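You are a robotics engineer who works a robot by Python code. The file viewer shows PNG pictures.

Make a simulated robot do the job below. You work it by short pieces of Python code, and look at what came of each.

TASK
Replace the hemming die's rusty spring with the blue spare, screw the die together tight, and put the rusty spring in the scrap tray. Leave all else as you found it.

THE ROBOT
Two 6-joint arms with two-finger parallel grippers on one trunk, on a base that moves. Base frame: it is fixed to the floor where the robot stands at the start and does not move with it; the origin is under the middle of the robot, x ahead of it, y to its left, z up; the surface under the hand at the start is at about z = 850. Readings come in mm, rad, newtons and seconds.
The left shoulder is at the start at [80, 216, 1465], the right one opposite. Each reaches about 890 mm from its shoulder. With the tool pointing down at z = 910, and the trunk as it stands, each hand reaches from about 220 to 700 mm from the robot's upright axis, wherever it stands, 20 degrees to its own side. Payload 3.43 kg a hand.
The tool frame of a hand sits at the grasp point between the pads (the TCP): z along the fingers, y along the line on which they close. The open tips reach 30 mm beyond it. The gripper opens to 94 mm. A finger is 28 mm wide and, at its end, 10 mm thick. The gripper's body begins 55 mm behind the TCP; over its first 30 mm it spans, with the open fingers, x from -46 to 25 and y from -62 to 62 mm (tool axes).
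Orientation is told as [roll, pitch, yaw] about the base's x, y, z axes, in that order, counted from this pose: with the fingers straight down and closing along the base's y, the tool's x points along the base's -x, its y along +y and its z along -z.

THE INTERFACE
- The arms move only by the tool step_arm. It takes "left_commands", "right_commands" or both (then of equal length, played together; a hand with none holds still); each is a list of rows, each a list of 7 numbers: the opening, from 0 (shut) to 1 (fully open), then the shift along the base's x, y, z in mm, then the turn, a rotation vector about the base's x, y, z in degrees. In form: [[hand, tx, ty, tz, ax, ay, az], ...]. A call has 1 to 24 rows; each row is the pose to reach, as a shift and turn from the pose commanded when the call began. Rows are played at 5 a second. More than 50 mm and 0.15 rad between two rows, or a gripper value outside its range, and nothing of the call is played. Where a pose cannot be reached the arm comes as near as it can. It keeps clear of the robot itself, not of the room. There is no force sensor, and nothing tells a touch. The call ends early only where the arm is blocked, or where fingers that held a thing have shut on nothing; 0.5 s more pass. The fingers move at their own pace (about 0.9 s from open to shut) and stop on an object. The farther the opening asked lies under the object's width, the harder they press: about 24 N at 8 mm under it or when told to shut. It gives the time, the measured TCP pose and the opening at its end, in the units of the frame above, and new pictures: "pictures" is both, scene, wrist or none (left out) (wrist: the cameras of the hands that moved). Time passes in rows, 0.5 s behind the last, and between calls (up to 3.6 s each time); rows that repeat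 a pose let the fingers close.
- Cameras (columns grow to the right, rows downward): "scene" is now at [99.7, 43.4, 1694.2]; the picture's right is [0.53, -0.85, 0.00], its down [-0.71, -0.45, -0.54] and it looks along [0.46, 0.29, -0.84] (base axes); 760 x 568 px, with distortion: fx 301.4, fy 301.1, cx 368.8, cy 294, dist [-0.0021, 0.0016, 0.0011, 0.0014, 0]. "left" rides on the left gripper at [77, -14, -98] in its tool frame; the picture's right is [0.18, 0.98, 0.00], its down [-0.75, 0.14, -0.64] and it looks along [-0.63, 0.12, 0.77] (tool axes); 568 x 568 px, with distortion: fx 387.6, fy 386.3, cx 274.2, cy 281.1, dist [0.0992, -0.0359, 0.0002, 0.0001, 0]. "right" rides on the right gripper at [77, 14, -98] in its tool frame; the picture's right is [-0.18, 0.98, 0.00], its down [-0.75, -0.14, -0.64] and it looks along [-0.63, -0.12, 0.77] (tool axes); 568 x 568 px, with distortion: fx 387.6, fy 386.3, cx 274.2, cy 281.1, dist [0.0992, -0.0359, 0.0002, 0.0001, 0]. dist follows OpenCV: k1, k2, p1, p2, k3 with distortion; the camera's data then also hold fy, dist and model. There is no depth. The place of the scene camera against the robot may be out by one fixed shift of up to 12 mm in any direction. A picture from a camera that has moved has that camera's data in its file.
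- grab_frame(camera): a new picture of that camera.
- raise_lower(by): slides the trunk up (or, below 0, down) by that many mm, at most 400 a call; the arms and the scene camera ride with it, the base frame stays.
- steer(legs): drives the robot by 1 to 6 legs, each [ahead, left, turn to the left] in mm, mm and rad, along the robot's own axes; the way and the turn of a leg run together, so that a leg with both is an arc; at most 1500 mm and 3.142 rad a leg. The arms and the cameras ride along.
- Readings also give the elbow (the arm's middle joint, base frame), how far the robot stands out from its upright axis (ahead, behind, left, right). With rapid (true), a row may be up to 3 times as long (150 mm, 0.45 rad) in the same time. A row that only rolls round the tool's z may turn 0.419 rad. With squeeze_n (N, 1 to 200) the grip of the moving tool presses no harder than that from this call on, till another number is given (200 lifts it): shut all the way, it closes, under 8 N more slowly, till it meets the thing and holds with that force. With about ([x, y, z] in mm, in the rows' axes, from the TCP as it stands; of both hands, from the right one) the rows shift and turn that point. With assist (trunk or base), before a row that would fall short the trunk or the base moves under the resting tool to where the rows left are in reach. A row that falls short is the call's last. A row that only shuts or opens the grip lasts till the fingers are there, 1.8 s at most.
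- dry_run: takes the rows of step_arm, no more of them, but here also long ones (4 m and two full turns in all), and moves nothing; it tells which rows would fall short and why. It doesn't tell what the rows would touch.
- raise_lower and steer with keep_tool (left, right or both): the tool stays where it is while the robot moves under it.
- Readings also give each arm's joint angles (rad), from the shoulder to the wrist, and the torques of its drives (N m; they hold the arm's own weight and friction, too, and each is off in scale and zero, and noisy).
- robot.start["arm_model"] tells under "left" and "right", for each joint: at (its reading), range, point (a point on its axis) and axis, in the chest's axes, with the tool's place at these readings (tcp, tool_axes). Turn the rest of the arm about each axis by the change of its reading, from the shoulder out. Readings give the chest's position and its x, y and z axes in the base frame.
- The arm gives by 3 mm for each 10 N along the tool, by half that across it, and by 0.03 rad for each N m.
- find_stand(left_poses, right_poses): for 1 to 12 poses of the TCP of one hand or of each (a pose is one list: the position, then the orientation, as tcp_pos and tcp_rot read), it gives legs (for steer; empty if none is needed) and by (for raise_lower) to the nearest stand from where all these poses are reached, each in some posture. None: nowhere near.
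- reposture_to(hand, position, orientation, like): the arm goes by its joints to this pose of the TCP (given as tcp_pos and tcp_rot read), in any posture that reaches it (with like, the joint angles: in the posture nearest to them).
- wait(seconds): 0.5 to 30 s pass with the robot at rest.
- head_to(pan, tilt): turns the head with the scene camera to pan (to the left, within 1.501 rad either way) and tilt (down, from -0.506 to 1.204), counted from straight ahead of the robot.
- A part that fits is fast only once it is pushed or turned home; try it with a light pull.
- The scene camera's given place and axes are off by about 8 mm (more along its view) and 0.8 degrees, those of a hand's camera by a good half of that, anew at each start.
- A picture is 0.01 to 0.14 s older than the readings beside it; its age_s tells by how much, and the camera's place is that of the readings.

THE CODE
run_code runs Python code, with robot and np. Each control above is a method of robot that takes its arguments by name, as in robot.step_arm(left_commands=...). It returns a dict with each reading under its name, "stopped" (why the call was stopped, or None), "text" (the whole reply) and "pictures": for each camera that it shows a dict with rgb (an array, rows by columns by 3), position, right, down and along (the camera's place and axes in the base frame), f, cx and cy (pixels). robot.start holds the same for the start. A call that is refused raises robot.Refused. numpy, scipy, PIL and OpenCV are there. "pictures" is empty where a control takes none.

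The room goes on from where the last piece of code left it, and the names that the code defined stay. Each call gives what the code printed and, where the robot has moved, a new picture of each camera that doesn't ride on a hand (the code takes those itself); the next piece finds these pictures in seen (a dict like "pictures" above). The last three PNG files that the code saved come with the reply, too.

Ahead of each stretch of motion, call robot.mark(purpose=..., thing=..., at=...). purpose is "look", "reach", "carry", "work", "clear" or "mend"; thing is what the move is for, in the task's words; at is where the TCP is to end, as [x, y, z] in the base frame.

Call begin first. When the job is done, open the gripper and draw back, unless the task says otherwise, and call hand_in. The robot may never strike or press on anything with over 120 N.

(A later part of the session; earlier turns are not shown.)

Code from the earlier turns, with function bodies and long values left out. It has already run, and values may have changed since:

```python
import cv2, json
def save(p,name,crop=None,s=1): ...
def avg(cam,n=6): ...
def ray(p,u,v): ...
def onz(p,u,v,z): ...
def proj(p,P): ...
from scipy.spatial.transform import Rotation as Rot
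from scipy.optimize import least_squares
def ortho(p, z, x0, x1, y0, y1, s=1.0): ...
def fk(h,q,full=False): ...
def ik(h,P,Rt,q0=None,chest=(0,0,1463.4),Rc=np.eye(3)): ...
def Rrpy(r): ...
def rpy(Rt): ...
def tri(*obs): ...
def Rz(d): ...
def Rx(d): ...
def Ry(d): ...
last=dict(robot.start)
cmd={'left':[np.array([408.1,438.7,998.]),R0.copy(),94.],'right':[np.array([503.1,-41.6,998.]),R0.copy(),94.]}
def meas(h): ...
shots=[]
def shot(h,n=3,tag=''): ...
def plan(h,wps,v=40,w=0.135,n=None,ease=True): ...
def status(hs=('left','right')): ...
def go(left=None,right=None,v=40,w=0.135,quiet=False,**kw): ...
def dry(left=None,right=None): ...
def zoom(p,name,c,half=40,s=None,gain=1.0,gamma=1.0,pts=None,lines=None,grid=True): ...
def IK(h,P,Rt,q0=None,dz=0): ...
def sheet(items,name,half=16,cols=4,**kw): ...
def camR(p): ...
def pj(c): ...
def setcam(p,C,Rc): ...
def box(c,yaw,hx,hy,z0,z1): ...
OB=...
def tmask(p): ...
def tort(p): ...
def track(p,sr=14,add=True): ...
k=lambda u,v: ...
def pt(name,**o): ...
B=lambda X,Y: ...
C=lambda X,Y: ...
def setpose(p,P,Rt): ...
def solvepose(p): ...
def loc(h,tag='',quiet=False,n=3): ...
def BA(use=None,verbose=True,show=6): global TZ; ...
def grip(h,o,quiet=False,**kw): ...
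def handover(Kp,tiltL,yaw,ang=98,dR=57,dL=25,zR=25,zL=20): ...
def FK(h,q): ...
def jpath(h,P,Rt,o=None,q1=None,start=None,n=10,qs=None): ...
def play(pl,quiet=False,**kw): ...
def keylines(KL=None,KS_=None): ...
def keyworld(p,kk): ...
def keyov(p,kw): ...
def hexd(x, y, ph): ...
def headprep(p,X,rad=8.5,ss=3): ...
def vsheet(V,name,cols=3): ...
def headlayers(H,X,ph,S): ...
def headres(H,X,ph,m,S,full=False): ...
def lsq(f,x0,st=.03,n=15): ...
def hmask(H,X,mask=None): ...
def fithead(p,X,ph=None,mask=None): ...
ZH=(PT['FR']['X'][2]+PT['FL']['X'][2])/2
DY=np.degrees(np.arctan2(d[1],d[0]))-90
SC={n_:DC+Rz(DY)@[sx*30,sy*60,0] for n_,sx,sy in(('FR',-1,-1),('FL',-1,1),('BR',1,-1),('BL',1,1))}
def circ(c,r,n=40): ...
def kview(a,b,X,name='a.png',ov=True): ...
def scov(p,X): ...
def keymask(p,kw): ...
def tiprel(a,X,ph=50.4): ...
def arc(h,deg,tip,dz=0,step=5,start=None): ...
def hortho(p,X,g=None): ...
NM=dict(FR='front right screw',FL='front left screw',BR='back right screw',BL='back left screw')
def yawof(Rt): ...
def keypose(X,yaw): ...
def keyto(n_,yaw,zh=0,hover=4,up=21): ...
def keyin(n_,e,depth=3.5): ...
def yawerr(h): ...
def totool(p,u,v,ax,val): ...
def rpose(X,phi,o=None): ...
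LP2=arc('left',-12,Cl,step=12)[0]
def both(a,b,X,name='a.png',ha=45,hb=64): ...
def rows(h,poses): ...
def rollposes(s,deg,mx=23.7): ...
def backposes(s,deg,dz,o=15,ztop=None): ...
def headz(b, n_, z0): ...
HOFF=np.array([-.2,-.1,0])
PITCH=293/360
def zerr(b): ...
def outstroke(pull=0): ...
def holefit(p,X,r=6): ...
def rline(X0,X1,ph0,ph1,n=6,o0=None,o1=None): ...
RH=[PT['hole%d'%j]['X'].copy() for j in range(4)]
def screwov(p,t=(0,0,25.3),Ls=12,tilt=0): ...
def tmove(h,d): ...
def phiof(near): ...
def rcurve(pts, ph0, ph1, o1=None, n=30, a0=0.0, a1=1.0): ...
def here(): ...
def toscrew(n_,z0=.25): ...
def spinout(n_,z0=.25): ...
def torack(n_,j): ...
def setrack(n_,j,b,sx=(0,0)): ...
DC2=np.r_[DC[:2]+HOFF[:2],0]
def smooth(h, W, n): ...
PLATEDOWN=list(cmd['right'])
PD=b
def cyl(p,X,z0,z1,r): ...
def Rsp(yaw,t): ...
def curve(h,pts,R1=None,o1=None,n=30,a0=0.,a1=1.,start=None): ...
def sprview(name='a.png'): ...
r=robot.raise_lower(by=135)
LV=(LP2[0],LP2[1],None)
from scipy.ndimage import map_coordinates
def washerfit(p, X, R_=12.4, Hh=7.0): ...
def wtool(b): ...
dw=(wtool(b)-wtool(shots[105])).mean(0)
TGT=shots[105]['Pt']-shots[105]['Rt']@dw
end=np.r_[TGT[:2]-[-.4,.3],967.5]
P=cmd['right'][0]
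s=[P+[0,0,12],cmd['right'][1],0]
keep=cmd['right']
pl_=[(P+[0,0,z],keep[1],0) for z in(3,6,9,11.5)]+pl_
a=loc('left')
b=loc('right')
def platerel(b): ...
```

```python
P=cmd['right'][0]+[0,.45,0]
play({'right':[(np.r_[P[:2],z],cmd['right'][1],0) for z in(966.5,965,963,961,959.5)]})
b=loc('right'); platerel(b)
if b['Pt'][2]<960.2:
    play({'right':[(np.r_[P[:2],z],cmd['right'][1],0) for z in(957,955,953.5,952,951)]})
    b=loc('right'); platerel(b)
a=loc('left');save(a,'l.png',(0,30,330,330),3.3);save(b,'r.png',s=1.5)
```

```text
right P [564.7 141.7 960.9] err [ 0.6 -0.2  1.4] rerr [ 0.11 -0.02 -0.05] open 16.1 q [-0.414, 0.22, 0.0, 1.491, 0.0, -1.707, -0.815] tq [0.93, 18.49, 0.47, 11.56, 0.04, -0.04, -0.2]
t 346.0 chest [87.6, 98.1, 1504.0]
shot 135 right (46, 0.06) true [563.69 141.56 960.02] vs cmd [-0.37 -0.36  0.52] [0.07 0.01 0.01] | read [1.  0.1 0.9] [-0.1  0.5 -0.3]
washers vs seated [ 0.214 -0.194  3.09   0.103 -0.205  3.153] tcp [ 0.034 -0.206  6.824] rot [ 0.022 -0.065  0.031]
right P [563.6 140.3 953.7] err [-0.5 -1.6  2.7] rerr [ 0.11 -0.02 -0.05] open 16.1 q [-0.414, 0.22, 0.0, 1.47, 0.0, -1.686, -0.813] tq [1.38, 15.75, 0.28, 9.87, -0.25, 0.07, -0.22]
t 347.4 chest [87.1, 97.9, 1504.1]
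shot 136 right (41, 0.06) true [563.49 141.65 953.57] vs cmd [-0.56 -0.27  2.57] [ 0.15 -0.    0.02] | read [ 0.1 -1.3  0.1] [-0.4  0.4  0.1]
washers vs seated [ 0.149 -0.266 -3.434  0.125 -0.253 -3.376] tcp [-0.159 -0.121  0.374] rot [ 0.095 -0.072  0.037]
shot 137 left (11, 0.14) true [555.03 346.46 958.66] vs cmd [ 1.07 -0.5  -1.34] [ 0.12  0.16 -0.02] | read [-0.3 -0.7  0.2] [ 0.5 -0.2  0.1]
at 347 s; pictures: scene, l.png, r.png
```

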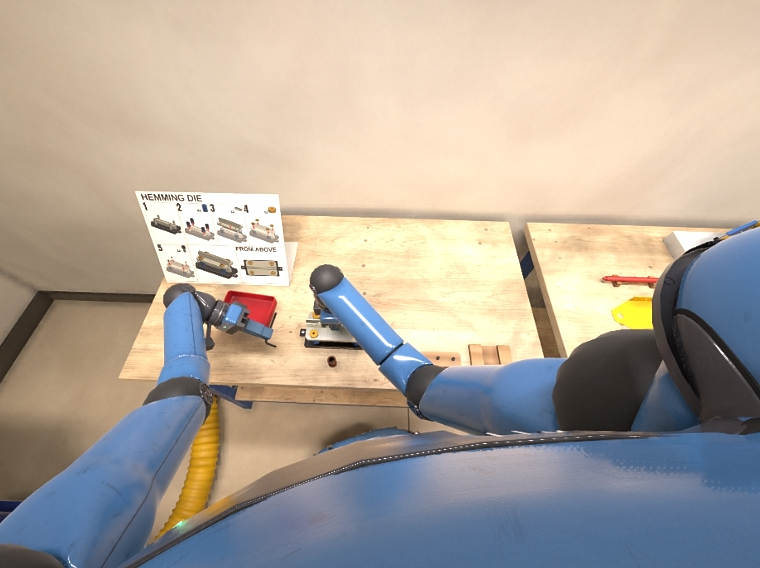

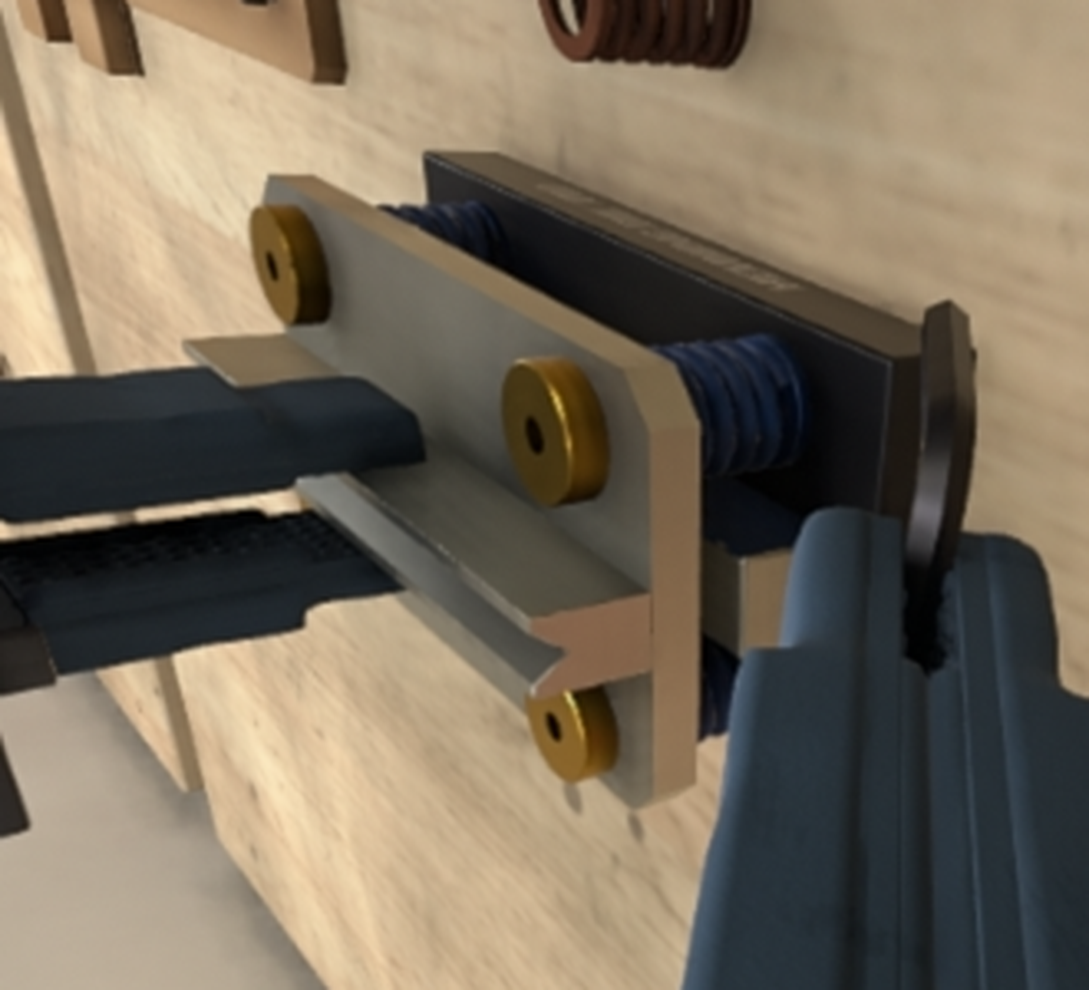

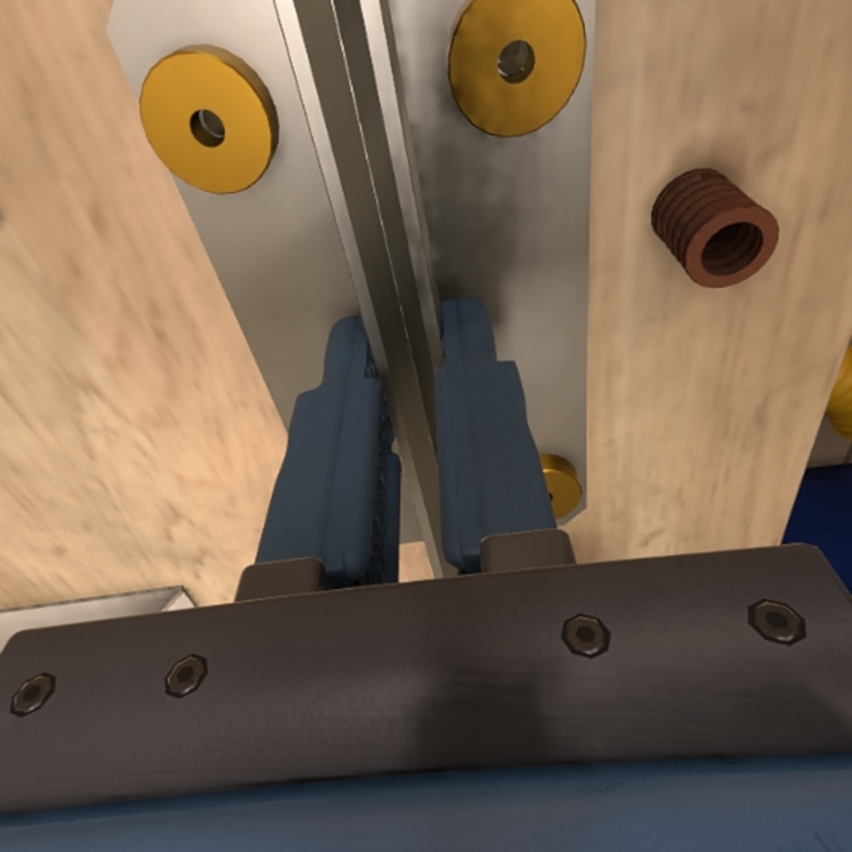

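```python
robot.mark(purpose='clear',thing='top plate of the die',at=(here()+[0,0,30]).round().tolist())
grip('right',28,True); b=loc('right'); 
for n_ in('FR','BR'): print(n_,washerfit(b,SC[n_]-[0,0,6])[0]-SC[n_],washerfit(shots[100],SC[n_]-[0,0,6])[0]-SC[n_])
OB.pop(-2)
def fetch(n_,j,near):
    H_=here(); end=RH[j]+[0,0,45]
    robot.mark(purpose='reach',thing=NM[n_]+' in the rack',at=(RH[j]+[0,0,33]).round().tolist())
    W=rcurve([np.r_[H_[:2],1000],np.r_[H_[:2]*.2+end[:2]*.8,1000],end+[0,0,35],end],phiof(near),50,17,a0=.16,a1=.97)
    for P,Rt,o in W:
        d=Rz(-DY)@(P-DC2)
        if abs(d[0])<75 and abs(d[1])<110 and np.linalg.norm((P-H_)[:2])>2.5: assert P[2]>972,(P,)
    go(right=W,v=30,w=.145,quiet=True)
    b=loc('right'); f=fithead(b,RH[j]+[0,0,8.3]); print('head in rack',f['X']-RH[j]); tg=(f['X']+RH[j])/2
    e=b['Pt']+b['Rt']@[0,0,28]-tg; assert np.hypot(*e[:2])<3
    go(right=[(np.r_[cmd['right'][0][:2]-e[:2]*.6,RH[j][2]+33.1],None,None)],v=8,quiet=True)
    grip('right',0,True); b=loc('right'); print('open',last['right_opening'],'hole in tool',b['Rt'].T@(RH[j]-b['Pt'])); assert 8<last['right_opening']<10
    robot.mark(purpose='carry',thing=NM[n_],at=(SC[n_]+[0,0,30]).round().tolist())
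    H_=here(); top=H_+[0,0,17]; go(right=[rpose(top,50)],v=8,quiet=True)
    b0=loc('right',quiet=True)
    end=np.r_[(SC[n_]+HOFF)[:2],972]
    W=rcurve([np.r_[top[:2],975],np.r_[top[:2]*.75+end[:2]*.25,1005],np.r_[end[:2],1003],end],50,90,a1=.9)
    for P,Rt,o in W:
        d=Rz(-DY)@(P-DC2)
        if abs(d[0])<55 and abs(d[1])<95 and np.linalg.norm((P-end)[:2])>8: assert P[2]>986,(P,)
    play({'right':smooth('right',W,12 if n_[1]=='R' else 15)},quiet=True)
    return insview(n_,b0)
def insview(n_,b0=None):
    b=loc('right'); a=loc('left',quiet=True); Wc=SC[n_]+HOFF-[0,0,6]; wf=washerfit(b,Wc); print('washer',wf[0]-SC[n_],wf[1:],'in tool',b['Rt'].T@(wf[0]-b['Pt']),'post in tool',b['Rt'].T@(Wc-b['Pt']))
    V=[np.asarray(zoom(p,None,(275,220),40,s=8,gain=2 if o else 1.5,gamma=.6,lines=screwov(p,(0,0,25.3),11.4)+([proj(p,circ(Wc,3.3)),proj(p,circ(Wc,12.4))] if p is b else []) if o else None)) for p,o in((b0 or b,1),(b,1),(b,0))]
    T=lambda c:proj(a,c@b['Rt'].T+b['Pt'])
    V.append(np.asarray(zoom(a,None,proj(a,Wc)[0],40,s=8,gain=1.5,gamma=.7,lines=[T(circ([0,0,43],3)),proj(a,circ(Wc,3.3))]))); vsheet(V,'a.png',2); return b
b=fetch('FR',0,90)
```

```text
shot 138 right (28, 0.06) true [562.54 141.75 951.35] vs cmd [-1.51 -0.17  0.35] [ 0.08 -0.01 -0.02] | read [0.1 0.2 0.1] [-0.2  0.6 -0.3]
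FR [-0.216  0.145 -6.   ] [-0.107  0.097 -6.   ]
BR [-0.225 -0.041 -6.   ] [-0.2    0.048 -6.   ]
Traceback (most recent call last):
  File "code63", line 33, in <module>
    b=fetch('FR',0,90)
  File "code63", line 12, in fetch
    if abs(d[0])<75 and abs(d[1])<110 and np.linalg.norm((P-H_)[:2])>2.5: assert P[2]>972,(P,)
                                                                                 ^^^^^^^^
AssertionError: (array([561.727, 137.51 , 971.353]),)
at 349 s; pictures: scene
```

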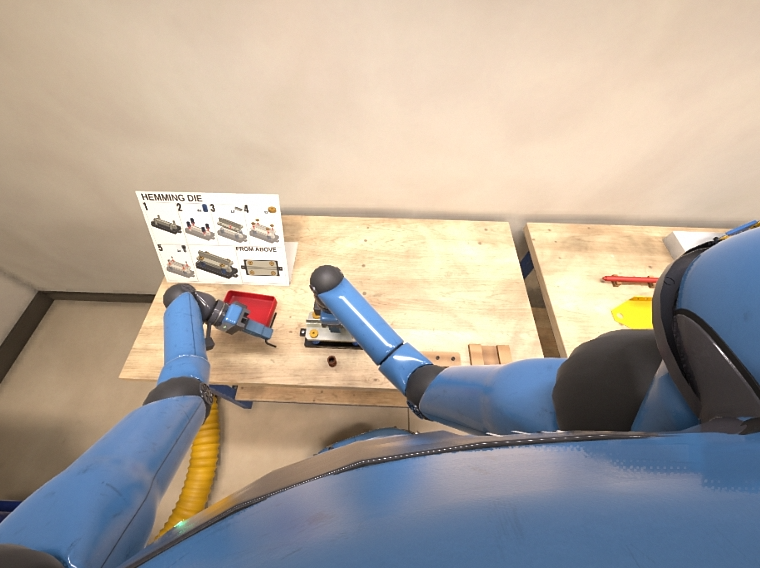

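```python
def rcurve_from(s,*A,**K):
    keep=cmd['right']; cmd['right']=[s[0],s[1],keep[2] if s[2] is None else s[2]]
    try: return [s]+rcurve(*A,**K)
    finally: cmd['right']=keep
def fetch(n_,j,near):
    H_=here(); end=RH[j]+[0,0,45]; ph=phiof(near)
    robot.mark(purpose='reach',thing=NM[n_]+' in the rack',at=(RH[j]+[0,0,33]).round().tolist())
    W=rcurve_from(rpose(np.r_[H_[:2],972],ph),[np.r_[H_[:2],995],np.r_[H_[:2]*.2+end[:2]*.8,995],end+[0,0,35],end],ph,50,17,a0=.03,a1=.97)
    for P,Rt,o in W:
        d=Rz(-DY)@(P-DC2)
        if abs(d[0])<70 and abs(d[1])<105: assert P[2]>971,(P,)
    go(right=W,v=24,w=.145,quiet=True)
    b=loc('right'); f=fithead(b,RH[j]+[0,0,8.3]); print('head in rack',f['X']-RH[j]); tg=(f['X']+RH[j])/2
    e=b['Pt']+b['Rt']@[0,0,28]-tg; assert np.hypot(*e[:2])<3
    go(right=[(np.r_[cmd['right'][0][:2]-e[:2]*.6,RH[j][2]+33.1],None,None)],v=8,quiet=True)
    grip('right',0,True); b=loc('right'); print('open',last['right_opening'],'hole in tool',b['Rt'].T@(RH[j]-b['Pt'])); assert 8<last['right_opening']<10
    robot.mark(purpose='carry',thing=NM[n_],at=(SC[n_]+[0,0,30]).round().tolist())
    H_=here(); top=H_+[0,0,17]; go(right=[rpose(top,50)],v=8,quiet=True)
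    b0=loc('right',quiet=True)
    end=np.r_[(SC[n_]+HOFF)[:2],972]
    W=rcurve([np.r_[top[:2],975],np.r_[top[:2]*.75+end[:2]*.25,1005],np.r_[end[:2],1005],end+[0,0,10]],50,90,a1=.9)+[rpose(end,90)]
    for P,Rt,o in W:
        d=Rz(-DY)@(P-DC2)
        if abs(d[0])<55 and abs(d[1])<95 and np.linalg.norm((P-end)[:2])>8: assert P[2]>986,(P,)
    play({'right':smooth('right',W,12 if n_[1]=='R' else 18)},quiet=True)
    return insview(n_,b0)
b=fetch('FR',0,90)
```

```text
shot 139 right (29, 0.07) true [457.84 -57.09 905.03] vs cmd [-1.87 -1.08  0.43] [-0.12  0.01 -0.08] | read [-1.1 -0.1 -1.3] [-0.5  0.2 -1.6]
head in rack [0.307 0.169 8.3  ]
shot 140 right (24, 0.04) true [460.09 -56.2  893.75] vs cmd [-0.72 -0.69  0.95] [-0.22  0.07 -0.05] | read [0.5 0.7 0.6] [-2.1  1.4 -0.2]
open 9.1 hole in tool [ 0.456  0.284 34.046]
shot 142 right (44, 0.05) true [523.58  88.33 972.4 ] vs cmd [-1.06 -0.62  0.5 ] [0.23 0.07 0.15] | read [-0.8 -0.4  0.2] [ 0.  -0.  -0.3]
washer [-0.138 -0.535 -6.   ] (37, -0.24) in tool [ 0.236 -1.04  48.9  ] post in tool [-0.183 -0.908 48.901]
at 357 s; pictures: scene, a.png
```

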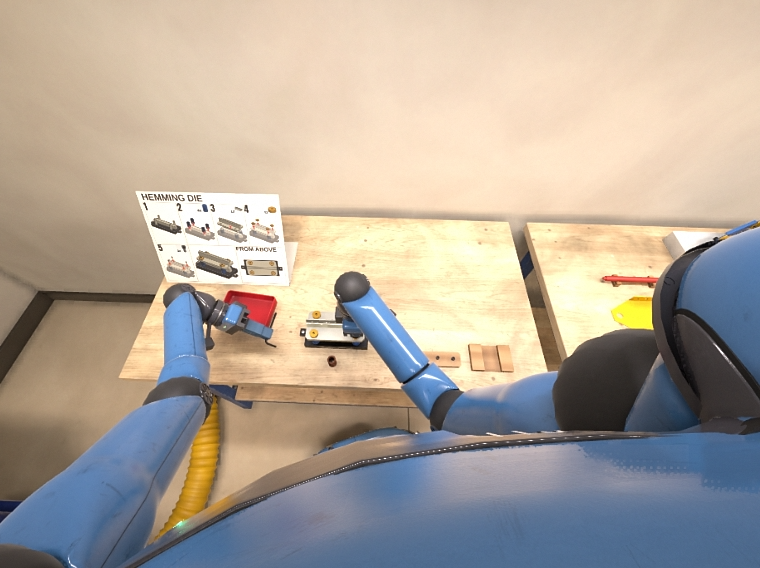

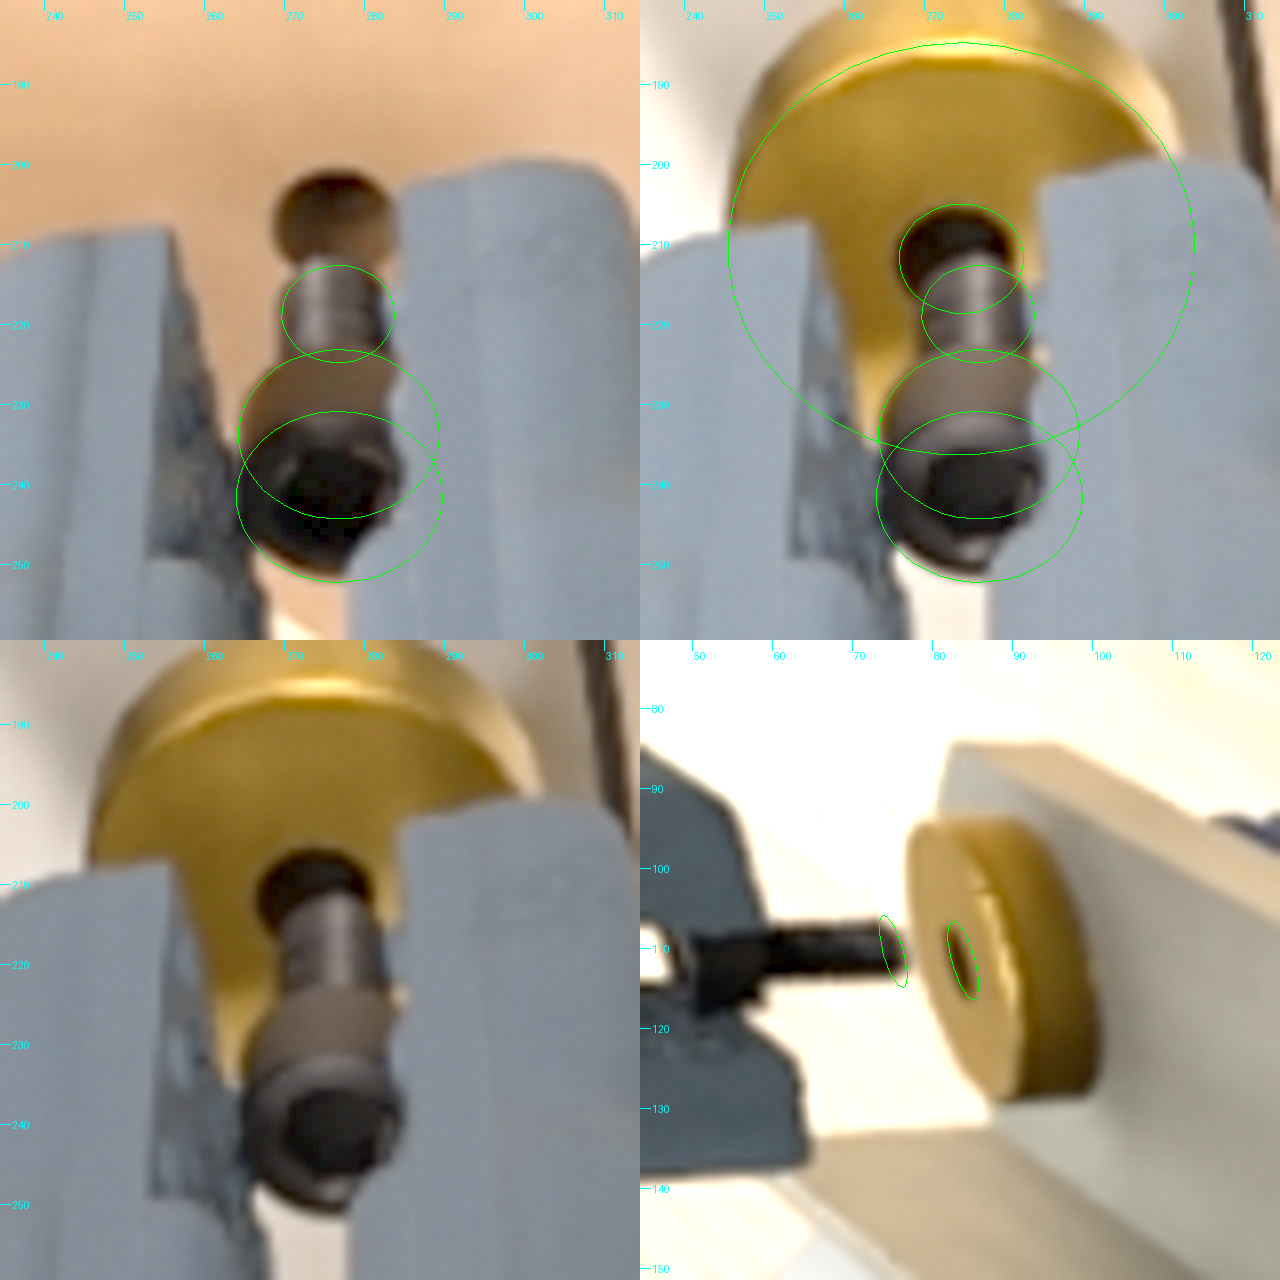

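```python
def insert(n_,b,dxy,ztip):
    zw=(b['Rt'].T@(SC[n_]-[0,0,6]-b['Pt']))[2]; d=zw-ztip
    go(right=[(tmove('right',[*dxy,d-1.5]),None,None),(tmove('right',[*dxy,d+3.5]),None,None)],v=3.5,quiet=True)
    b=loc('right'); e=b['Rt'].T@(SC[n_]+HOFF-[0,0,6]-b['Pt']); print('post in tool',e,'depth',ztip-e[2]); assert ztip-e[2]>2.4
    go(right=[(tmove('right',[0,0,7.2-(ztip-e[2])+1.5]),None,None)],v=3)
    b=insview(n_); print('head above seated height',b['Pt'][2]-(ztip-18)-ZH); return b
b=insert('FR',b,(-.1,-.7),44)
```

```text
shot 144 right (33, 0.06) true [524.67  88.68 963.23] vs cmd [-0.68 -0.26 -0.27] [0.16 0.11 0.14] | read [ 0.  -0.8  1.2] [-0.3  0.5 -1. ]
post in tool [ 0.257  0.11  39.734] depth 4.265887122047786
right P [524.8  88.4 960.3] err [-0.6 -0.5  1.2] rerr [0.12 0.04 0.01] open 9.1 q [-0.351, 0.051, 0.0, 1.702, 0.005, -1.751, -0.88] tq [0.61, 8.5, 0.65, 6.13, -0.2, 0.01, -0.11]
t 359.0 chest [84.3, 98.5, 1505.4]
shot 145 right (30, 0.08) true [524.73  88.87 960.02] vs cmd [-0.62 -0.07  0.95] [0.28 0.09 0.19] | read [ 0.1 -0.5  0.3] [-0.   0.5 -0.7]
washer [-0.108 -0.955 -6.   ] (28, -0.6) in tool [ 1.354 -0.088 36.515] post in tool [ 0.525  0.143 36.519]
head above seated height 4.520923804925133
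at 359 s; pictures: scene, a.png
```

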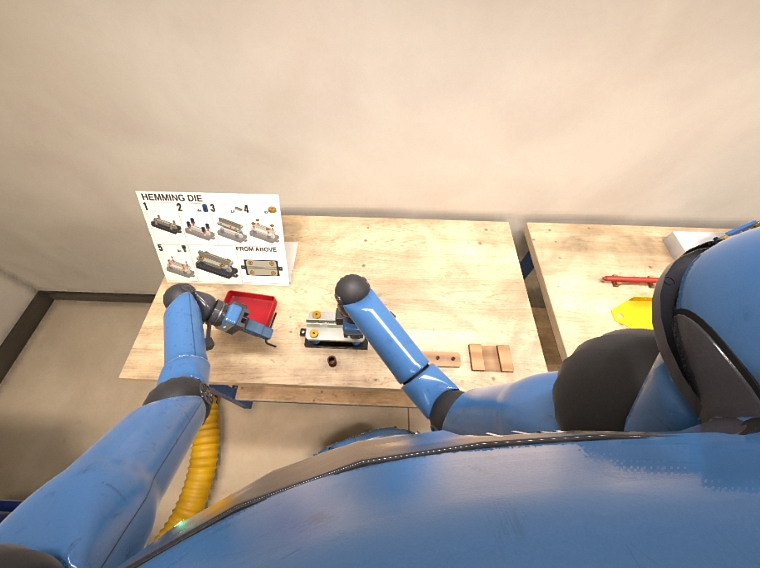

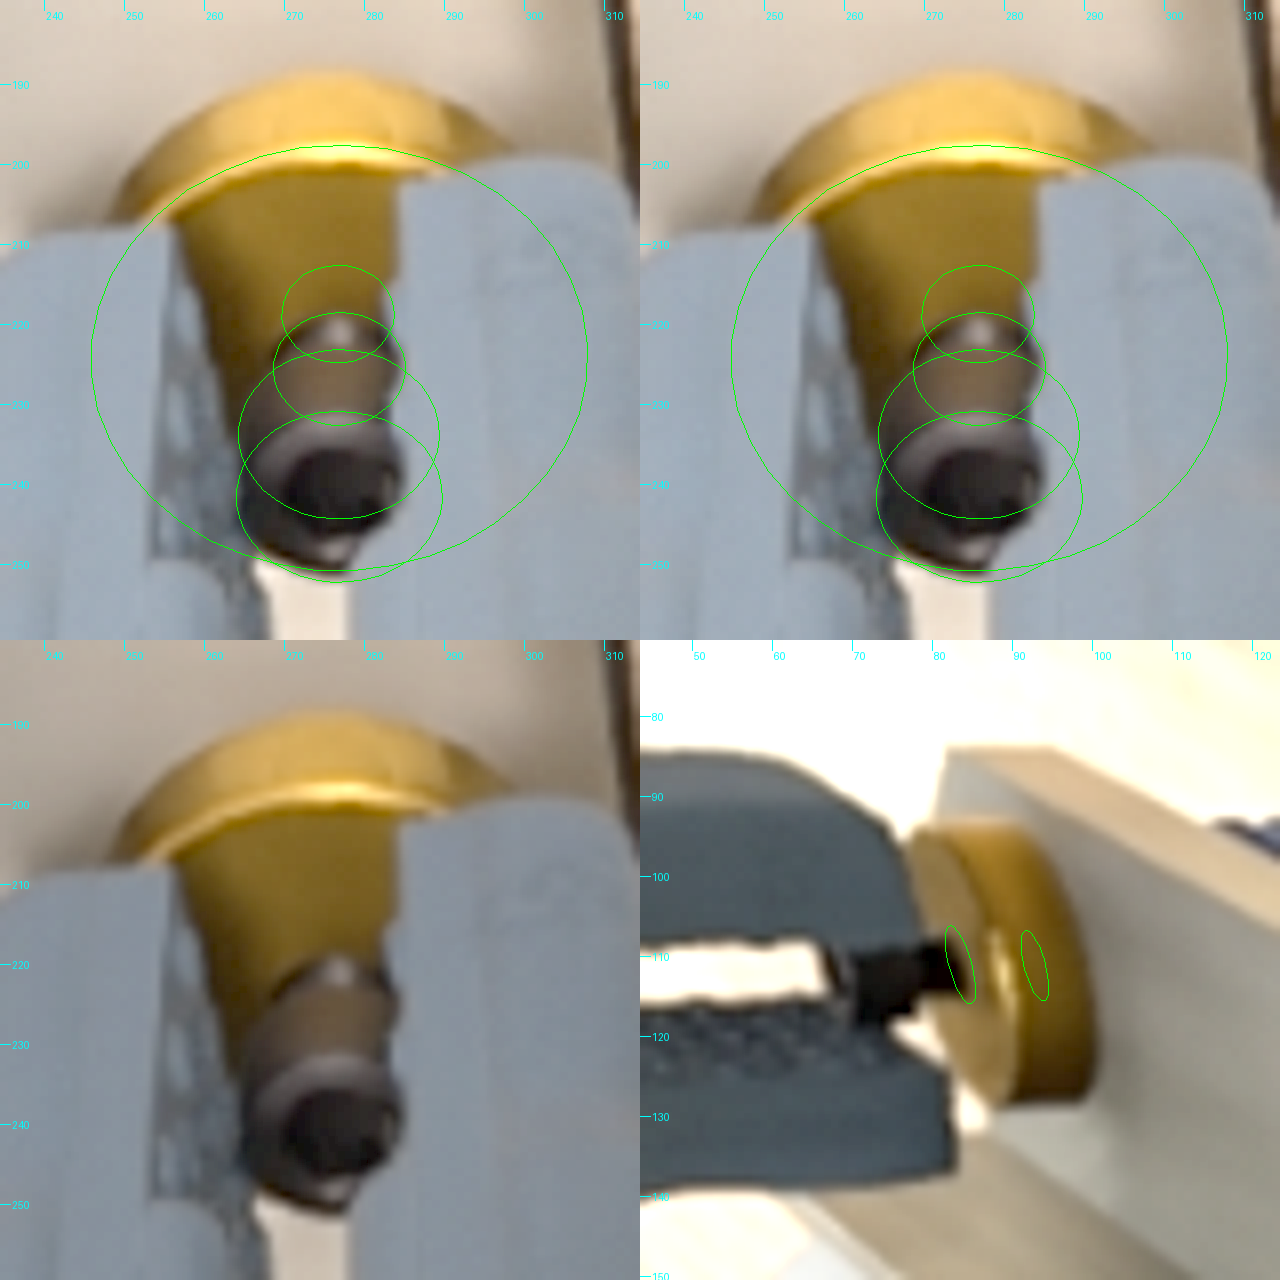

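```python
def start(n_):
    robot.mark(purpose='work',thing=NM[n_],at=(SC[n_]+[0,0,26]).round().tolist())
    L_=rollposes(cmd['right'],108); s=(L_[-1][0]-[0,0,1.2],L_[-1][1],0); L_+=[s]+rollposes(s,-293)
    play({'right':L_},quiet=True); b=loc('right'); z0=b['Pt'][2]
    go(right=[(np.r_[cmd['right'][0][:2],z0+2.5],None,None)]); b=loc('right'); print('z after stroke',z0,'rise on pull',b['Pt'][2]-z0)
    return z0,b['Pt'][2]-z0
z0,rise=start('FR')
if rise<1.1:
    play({'right':[(np.r_[cmd['right'][0][:2],z0],cmd['right'][1],15)]},quiet=True)
    b=loc('right');a=loc('left',quiet=True);print(headz(b,'FR',4));both(a,b,SC['FR'])
```

```text
shot 147 right (20, 0.04) true [524.64  88.31 959.15] vs cmd [-0.72 -0.62  1.28] [ 0.06 -0.07  0.01] | read [0.8 0.6 0.2] [-0.1  1.   0.5]
right P [525.5  89.  959.4] err [ 0.1  0.1 -2.2] rerr [0.01 0.06 0.17] open 8.5 q [-0.354, 0.049, 0.0, 1.702, 0.0, -1.751, 2.354] tq [0.9, 10.86, 0.25, 8.72, 0.1, -0.6, -0.13]
t 364.1 chest [86.0, 97.9, 1505.1]
shot 148 right (20, 0.03) true [524.53  88.32 958.8 ] vs cmd [-0.82 -0.62 -2.85] [-0.03  0.05  0.06] | read [1.  0.7 0.6] [-0.7 -0.2 -0.9]
z after stroke 959.1478595059137 rise on pull -0.3492573003148891
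shot 149 right (21, 0.03) true [524.65  88.42 960.1 ] vs cmd [-0.7  -0.52  0.95] [-0.    0.09  0.06] | read [0.4 0.5 0.8] [ 0.1  0.8 -0.5]
(np.float64(4.31), 0.06, np.float64(6.9), np.float64(23.2))
at 365 s; pictures: scene, a.png
```

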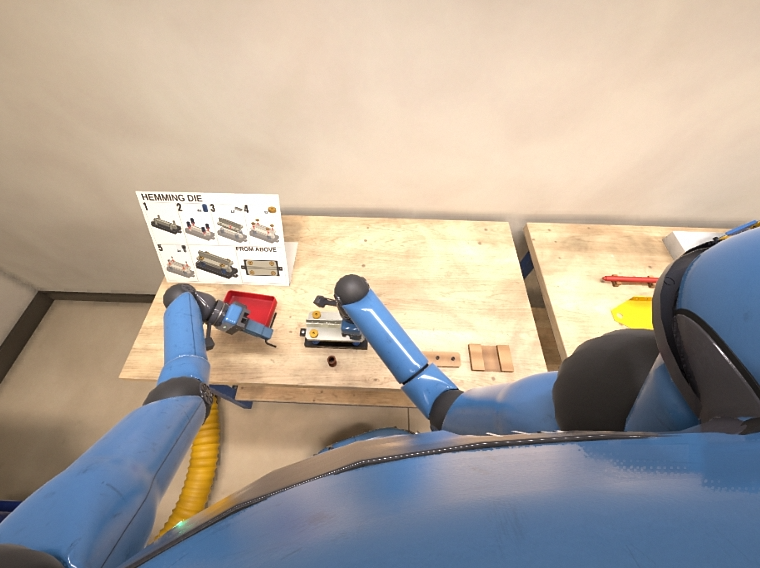

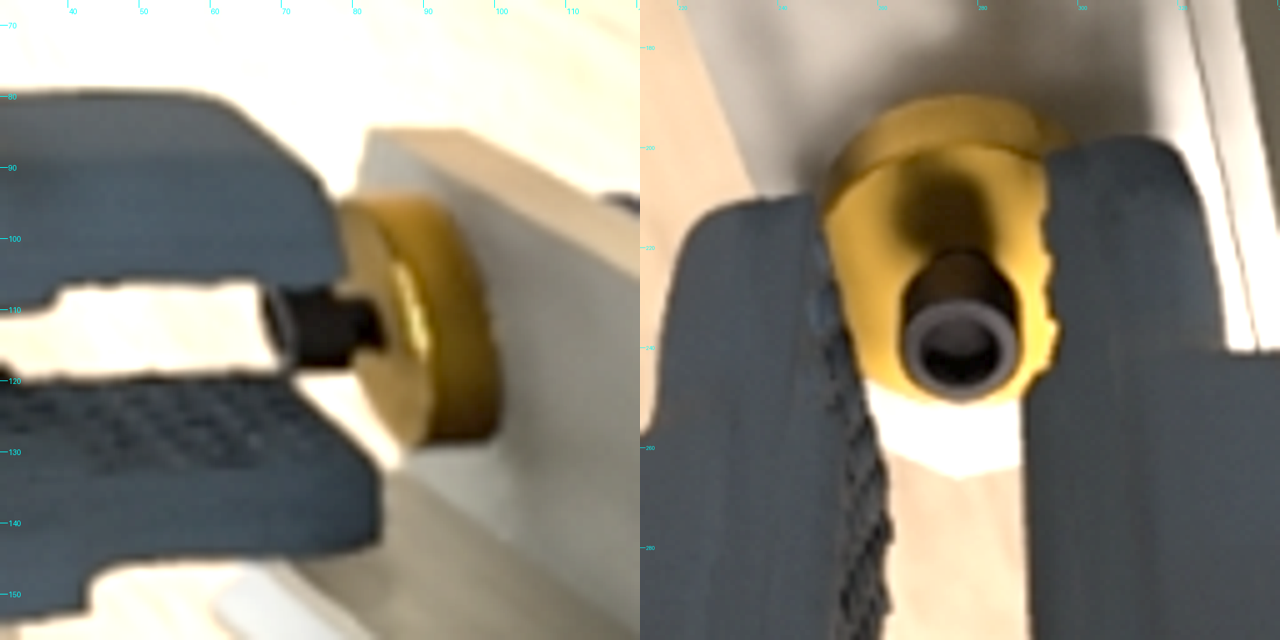

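```python
ZLEFT={}
def rundown(n_,z=4.19,ns=5):
    V=[]
    for st in range(ns):
        L_=backposes(cmd['right'],293,ZH+z+24.9-cmd['right'][0][2])[1:]
        play({'right':L_},quiet=True)
        s=(cmd['right'][0],cmd['right'][1],0); play({'right':[s]+rollposes(s,-293)},quiet=True); z-=PITCH
        op,tq=last['right_opening'],last['right_joint torques'][6]; assert 7.8<op<9.8,op
        grip('right',15,True)
        b=loc('right',quiet=True); hz=headz(b,n_,z); print('  open',op,'tq',tq,'head',[float(x) for x in hz],'expected',round(z,2),'tip',(b['Pt']+b['Rt']@[0,0,30]-SC[n_]).round(1))
        V.append(np.asarray(zoom(b,None,(275,228),50,s=4,gain=1.3,gamma=.75)))
        if abs(hz[0]-z)>.9: vsheet(V,'b.png'); raise RuntimeError('head height')
    a=loc('left',quiet=True); V.append(np.asarray(zoom(a,None,proj(a,SC[n_])[0],50,s=4,gain=1.3,gamma=.75))); vsheet(V,'b.png'); ZLEFT[n_]=b['i']
rundown('FR')
b=fetch('BL',1,-95)
```

```text
open 8.3 tq -0.21 head [3.06, 0.01, 20.6, 22.5] expected 3.38 tip [-0.6 -0.9 -1.1]
  open 8.7 tq -0.18 head [2.32, 0.06, 6.2, 22.4] expected 2.56 tip [-0.6 -0.5 -1.5]
  open 8.8 tq -0.14 head [1.51, 0.02, 31.3, 19.0] expected 1.75 tip [-1.4 -0.4 -2.6]
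  open 8.8 tq -0.16 head [0.8, 0.12, 35.1, 19.1] expected 0.93 tip [-0.5 -0.5 -2.3]
  open 8.7 tq -0.19 head [-0.17, 0.14, 40.3, 16.1] expected 0.12 tip [-0.3 -0.9 -3.9]
shot 157 right (24, 0.06) true [451.6  -99.64 904.96] vs cmd [-0.73 -0.37  0.36] [ 0.06  0.16 -0.03] | read [ 0.3 -0.9  0.7] [-1.   0.8 -0.9]
head in rack [0.055 0.403 8.3  ]
shot 158 right (20, 0.07) true [451.9  -99.48 893.57] vs cmd [-0.81 -0.3   0.77] [ 0.06  0.17 -0.11] | read [-1.   0.4  0.4] [ 0.   0.  -0.6]
open 8.7 hole in tool [-0.108 -0.385 33.872]
shot 160 right (55, 0.06) true [601.64 196.98 971.87] vs cmd [-2.22 -0.26 -0.03] [-0.17  0.16 -0.04] | read [0.6 0.2 1.6] [-0.5  1.  -0.8]
washer [-0.684 -0.359 -6.   ] (31, -0.04) in tool [-0.022 -1.691 48.373] post in tool [-0.359 -2.125 48.371]
at 422 s; pictures: scene, b.png, a.png
```

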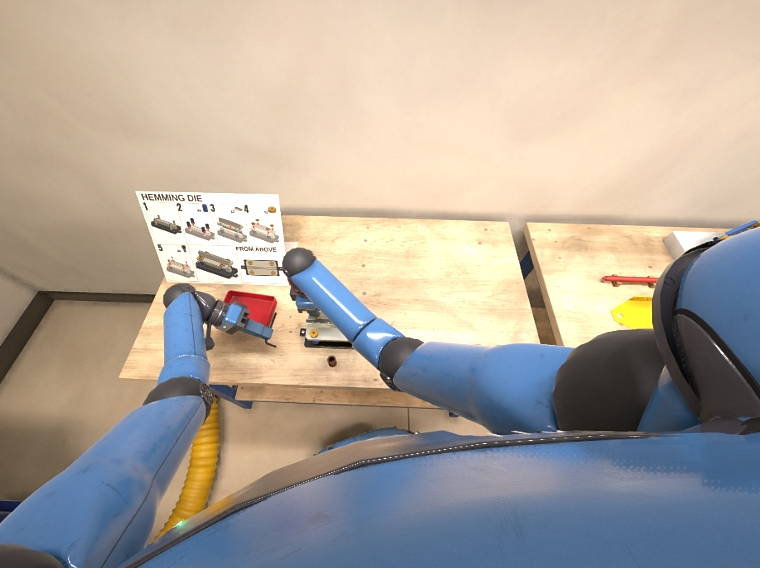

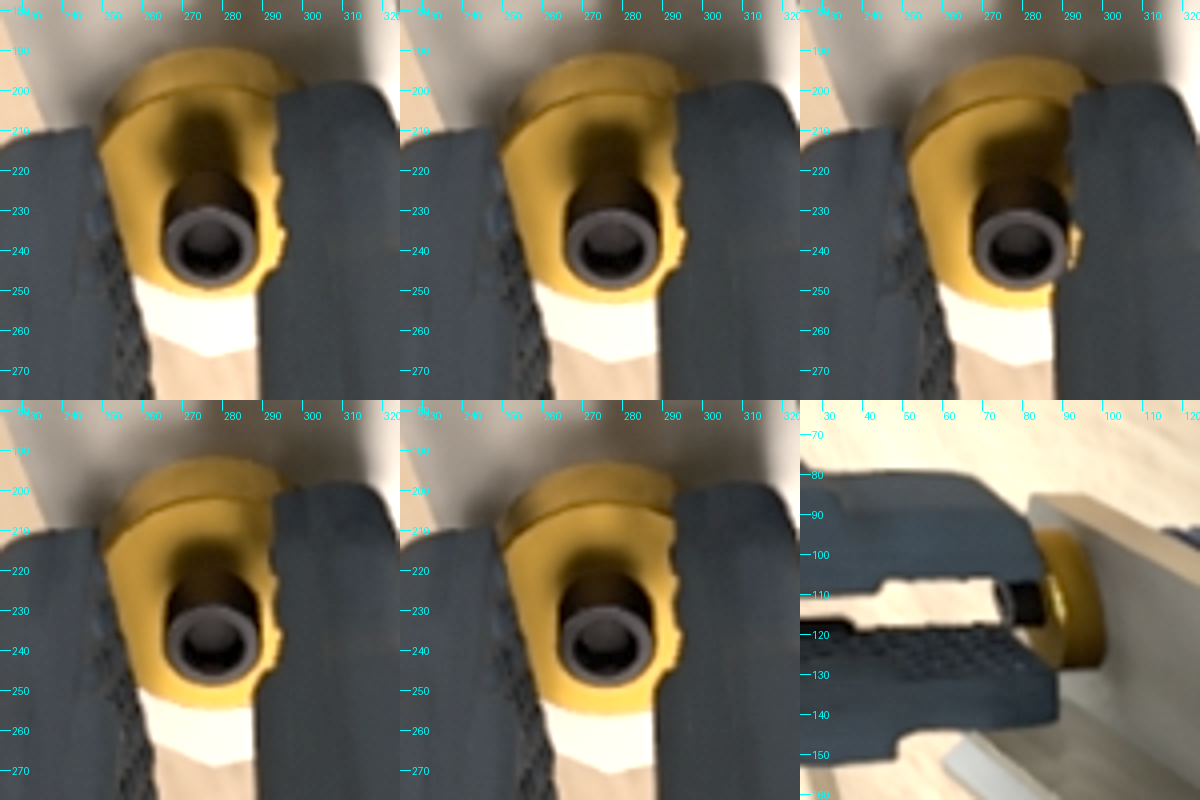

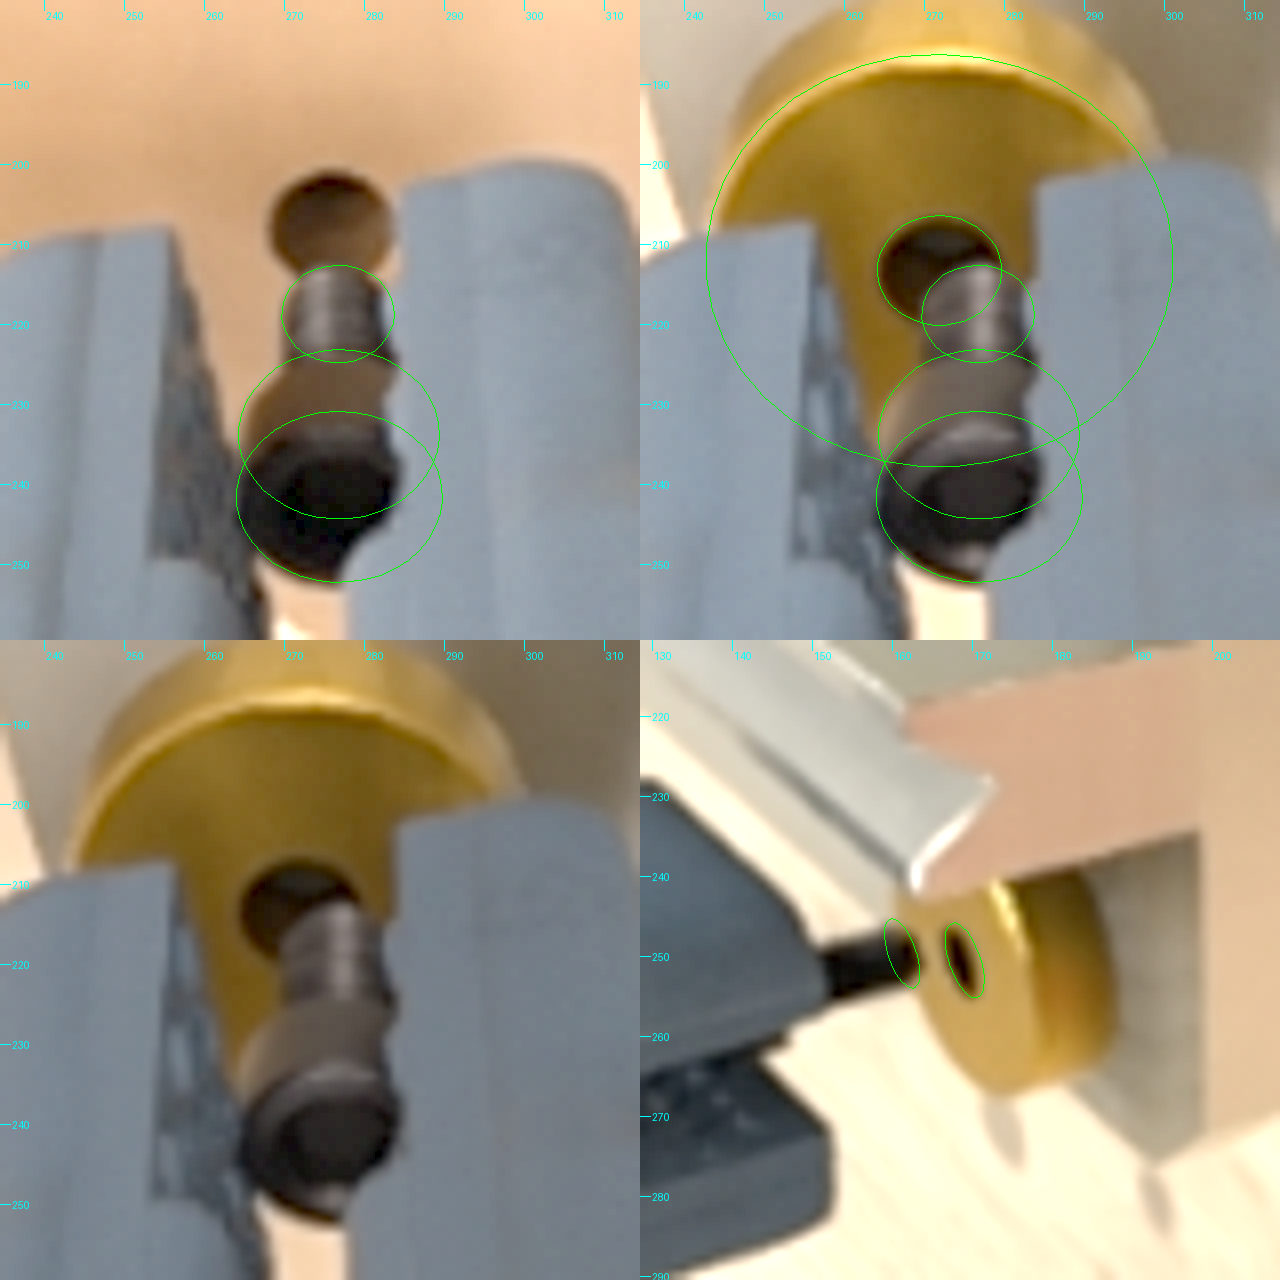

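```python
def insert(n_,b,sxy,ztip):
    Wc=SC[n_]+HOFF-[0,0,6]; E=lambda b:b['Rt'].T@(Wc-b['Pt'])-[sxy[0],sxy[1],ztip]
    e=E(b)
    if np.hypot(*e[:2])>1.1:
        go(right=[(tmove('right',[*(e[:2]*.7),e[2]-2]),None,None)],v=3.5,quiet=True); b=loc('right'); e=E(b); print('left to correct',e)
    go(right=[(tmove('right',[*(e[:2]*.7),e[2]-1]),None,None),(tmove('right',[*(e[:2]*.7),e[2]+3.5]),None,None)],v=3,quiet=True)
    b=loc('right'); e=E(b); print('in washer',e); assert -e[2]>2.4
    go(right=[(tmove('right',[0,0,7.2+e[2]+1.5]),None,None)],v=3,quiet=True)
    b=loc('right'); hh=b['Pt'][2]-(ztip-18)-ZH; print('head above seated height',hh,E(b)); assert 3.7<hh<5.9
def screwin(n_,b,sxy,ztip):
    insert(n_,b,sxy,ztip); z0,rise=start(n_); assert rise<1.2
    play({'right':[(np.r_[cmd['right'][0][:2],z0],cmd['right'][1],15)]},quiet=True)
    b=loc('right'); print(headz(b,n_,4)); e=b['Pt']+b['Rt']@[0,0,30]-SC[n_]-HOFF; print('tip',e)
    rundown(n_)
screwin('BL',b,(-.2,-.1),43.8)
b=fetch('BR',2,-95)
```

```text
shot 162 right (59, 0.07) true [603.65 196.63 969.62] vs cmd [-1.62 -0.48  0.29] [-0.22  0.19 -0.07] | read [ 1.3 -0.7  0.5] [-0.8  0.4  0.2]
left to correct [-0.2    0.012  2.319]
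shot 163 right (53, 0.06) true [603.26 196.83 963.68] vs cmd [-2.03 -0.42  0.17] [-0.17  0.18 -0.04] | read [ 0.6 -0.   0.6] [ 0.3 -0.4 -0.4]
in washer [-0.011 -0.397 -3.619]
shot 164 right (55, 0.06) true [603.52 197.01 959.88] vs cmd [-1.77 -0.24  1.45] [-0.22  0.18 -0.06] | read [ 0.4 -1.2  0.5] [-0.1  1.1  0.7]
head above seated height 4.5828288667007655 [ 0.184 -0.152 -7.417]
shot 165 right (61, 0.07) true [603.58 196.45 958.22] vs cmd [-1.71 -0.8   0.99] [0.41 0.24 0.1 ] | read [0.1 0.9 0.1] [ 0.8  1.1 -0.3]
right P [603.8 197.6 958.3] err [-1.5  0.4 -2.4] rerr [ 0.16  0.37 -0.17] open 9.1 q [-0.459, 0.422, 0.0, 1.189, 0.005, -1.613, 2.459] tq [1.97, 16.35, 0.16, 7.73, -0.61, -0.26, -0.07]
t 428.7 chest [84.5, 99.3, 1503.8]
shot 166 right (63, 0.07) true [603.71 196.68 958.31] vs cmd [-1.57 -0.57 -2.41] [ 0.03  0.42 -0.04] | read [ 0.1  0.9 -0. ] [ 1.2  0.7 -0.1]
z after stroke 958.2179837691334 rise on pull 0.09460769285806236
shot 167 right (65, 0.08) true [603.89 196.08 959.17] vs cmd [-1.4  -1.17  0.95] [ 0.14  0.36 -0.13] | read [-1.  -1.3 -0.1] [-0.2  0.1  0.1]
(np.float64(4.69), 0.17, np.float64(44.2), np.float64(25.2))
tip [ 0.043 -0.682 -0.329]
  open 9.0 tq -0.17 head [3.8, 0.1, 49.6, 20.7] expected 3.38 tip [-0.3 -1.2 -0.1]
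  open 8.5 tq -0.18 head [3.01, 0.1, 7.6, 23.0] expected 2.56 tip [ 0.2 -0.1 -1. ]
  open 8.2 tq -0.2 head [1.81, 0.15, 23.4, 19.4] expected 1.75 tip [-0.1 -1.1 -2.4]
  open 8.6 tq -0.16 head [1.37, 0.12, 25.7, 19.3] expected 0.93 tip [ 0.1 -0.4 -2.8]
  open 8.7 tq -0.18 head [0.48, 0.14, 26.3, 21.6] expected 0.12 tip [-0.2 -0.7 -4.1]
shot 174 right (19, 0.06) true [ 444.2  -143.56  905.04] vs cmd [-0.83 -0.93  0.44] [-0.11 -0.1   0.17] | read [-0.9  0.1  0.4] [-0.7  1.4 -1.3]
head in rack [ 0.927 -0.287  8.3  ]
shot 175 right (17, 0.05) true [ 444.84 -142.49  893.27] vs cmd [-0.82 -0.13  0.47] [-0.19 -0.03  0.08] | read [ 0.5 -0.5  0.7] [-0.7  0.6 -0.5]
open 9.0 hole in tool [ 0.293 -0.308 33.574]
shot 177 right (83, 0.06) true [582.5   78.71 972.25] vs cmd [-1.3  -0.21  0.35] [-0.11  0.16  0.05] | read [ 0.2 -0.3  0.1] [-0.9  0.3 -0.1]
washer [-0.497 -0.425 -6.   ] (32, 0.01) in tool [ 0.261 -0.995 48.754] post in tool [-0.11  -1.233 48.752]
at 485 s; pictures: scene, b.png, a.png
```

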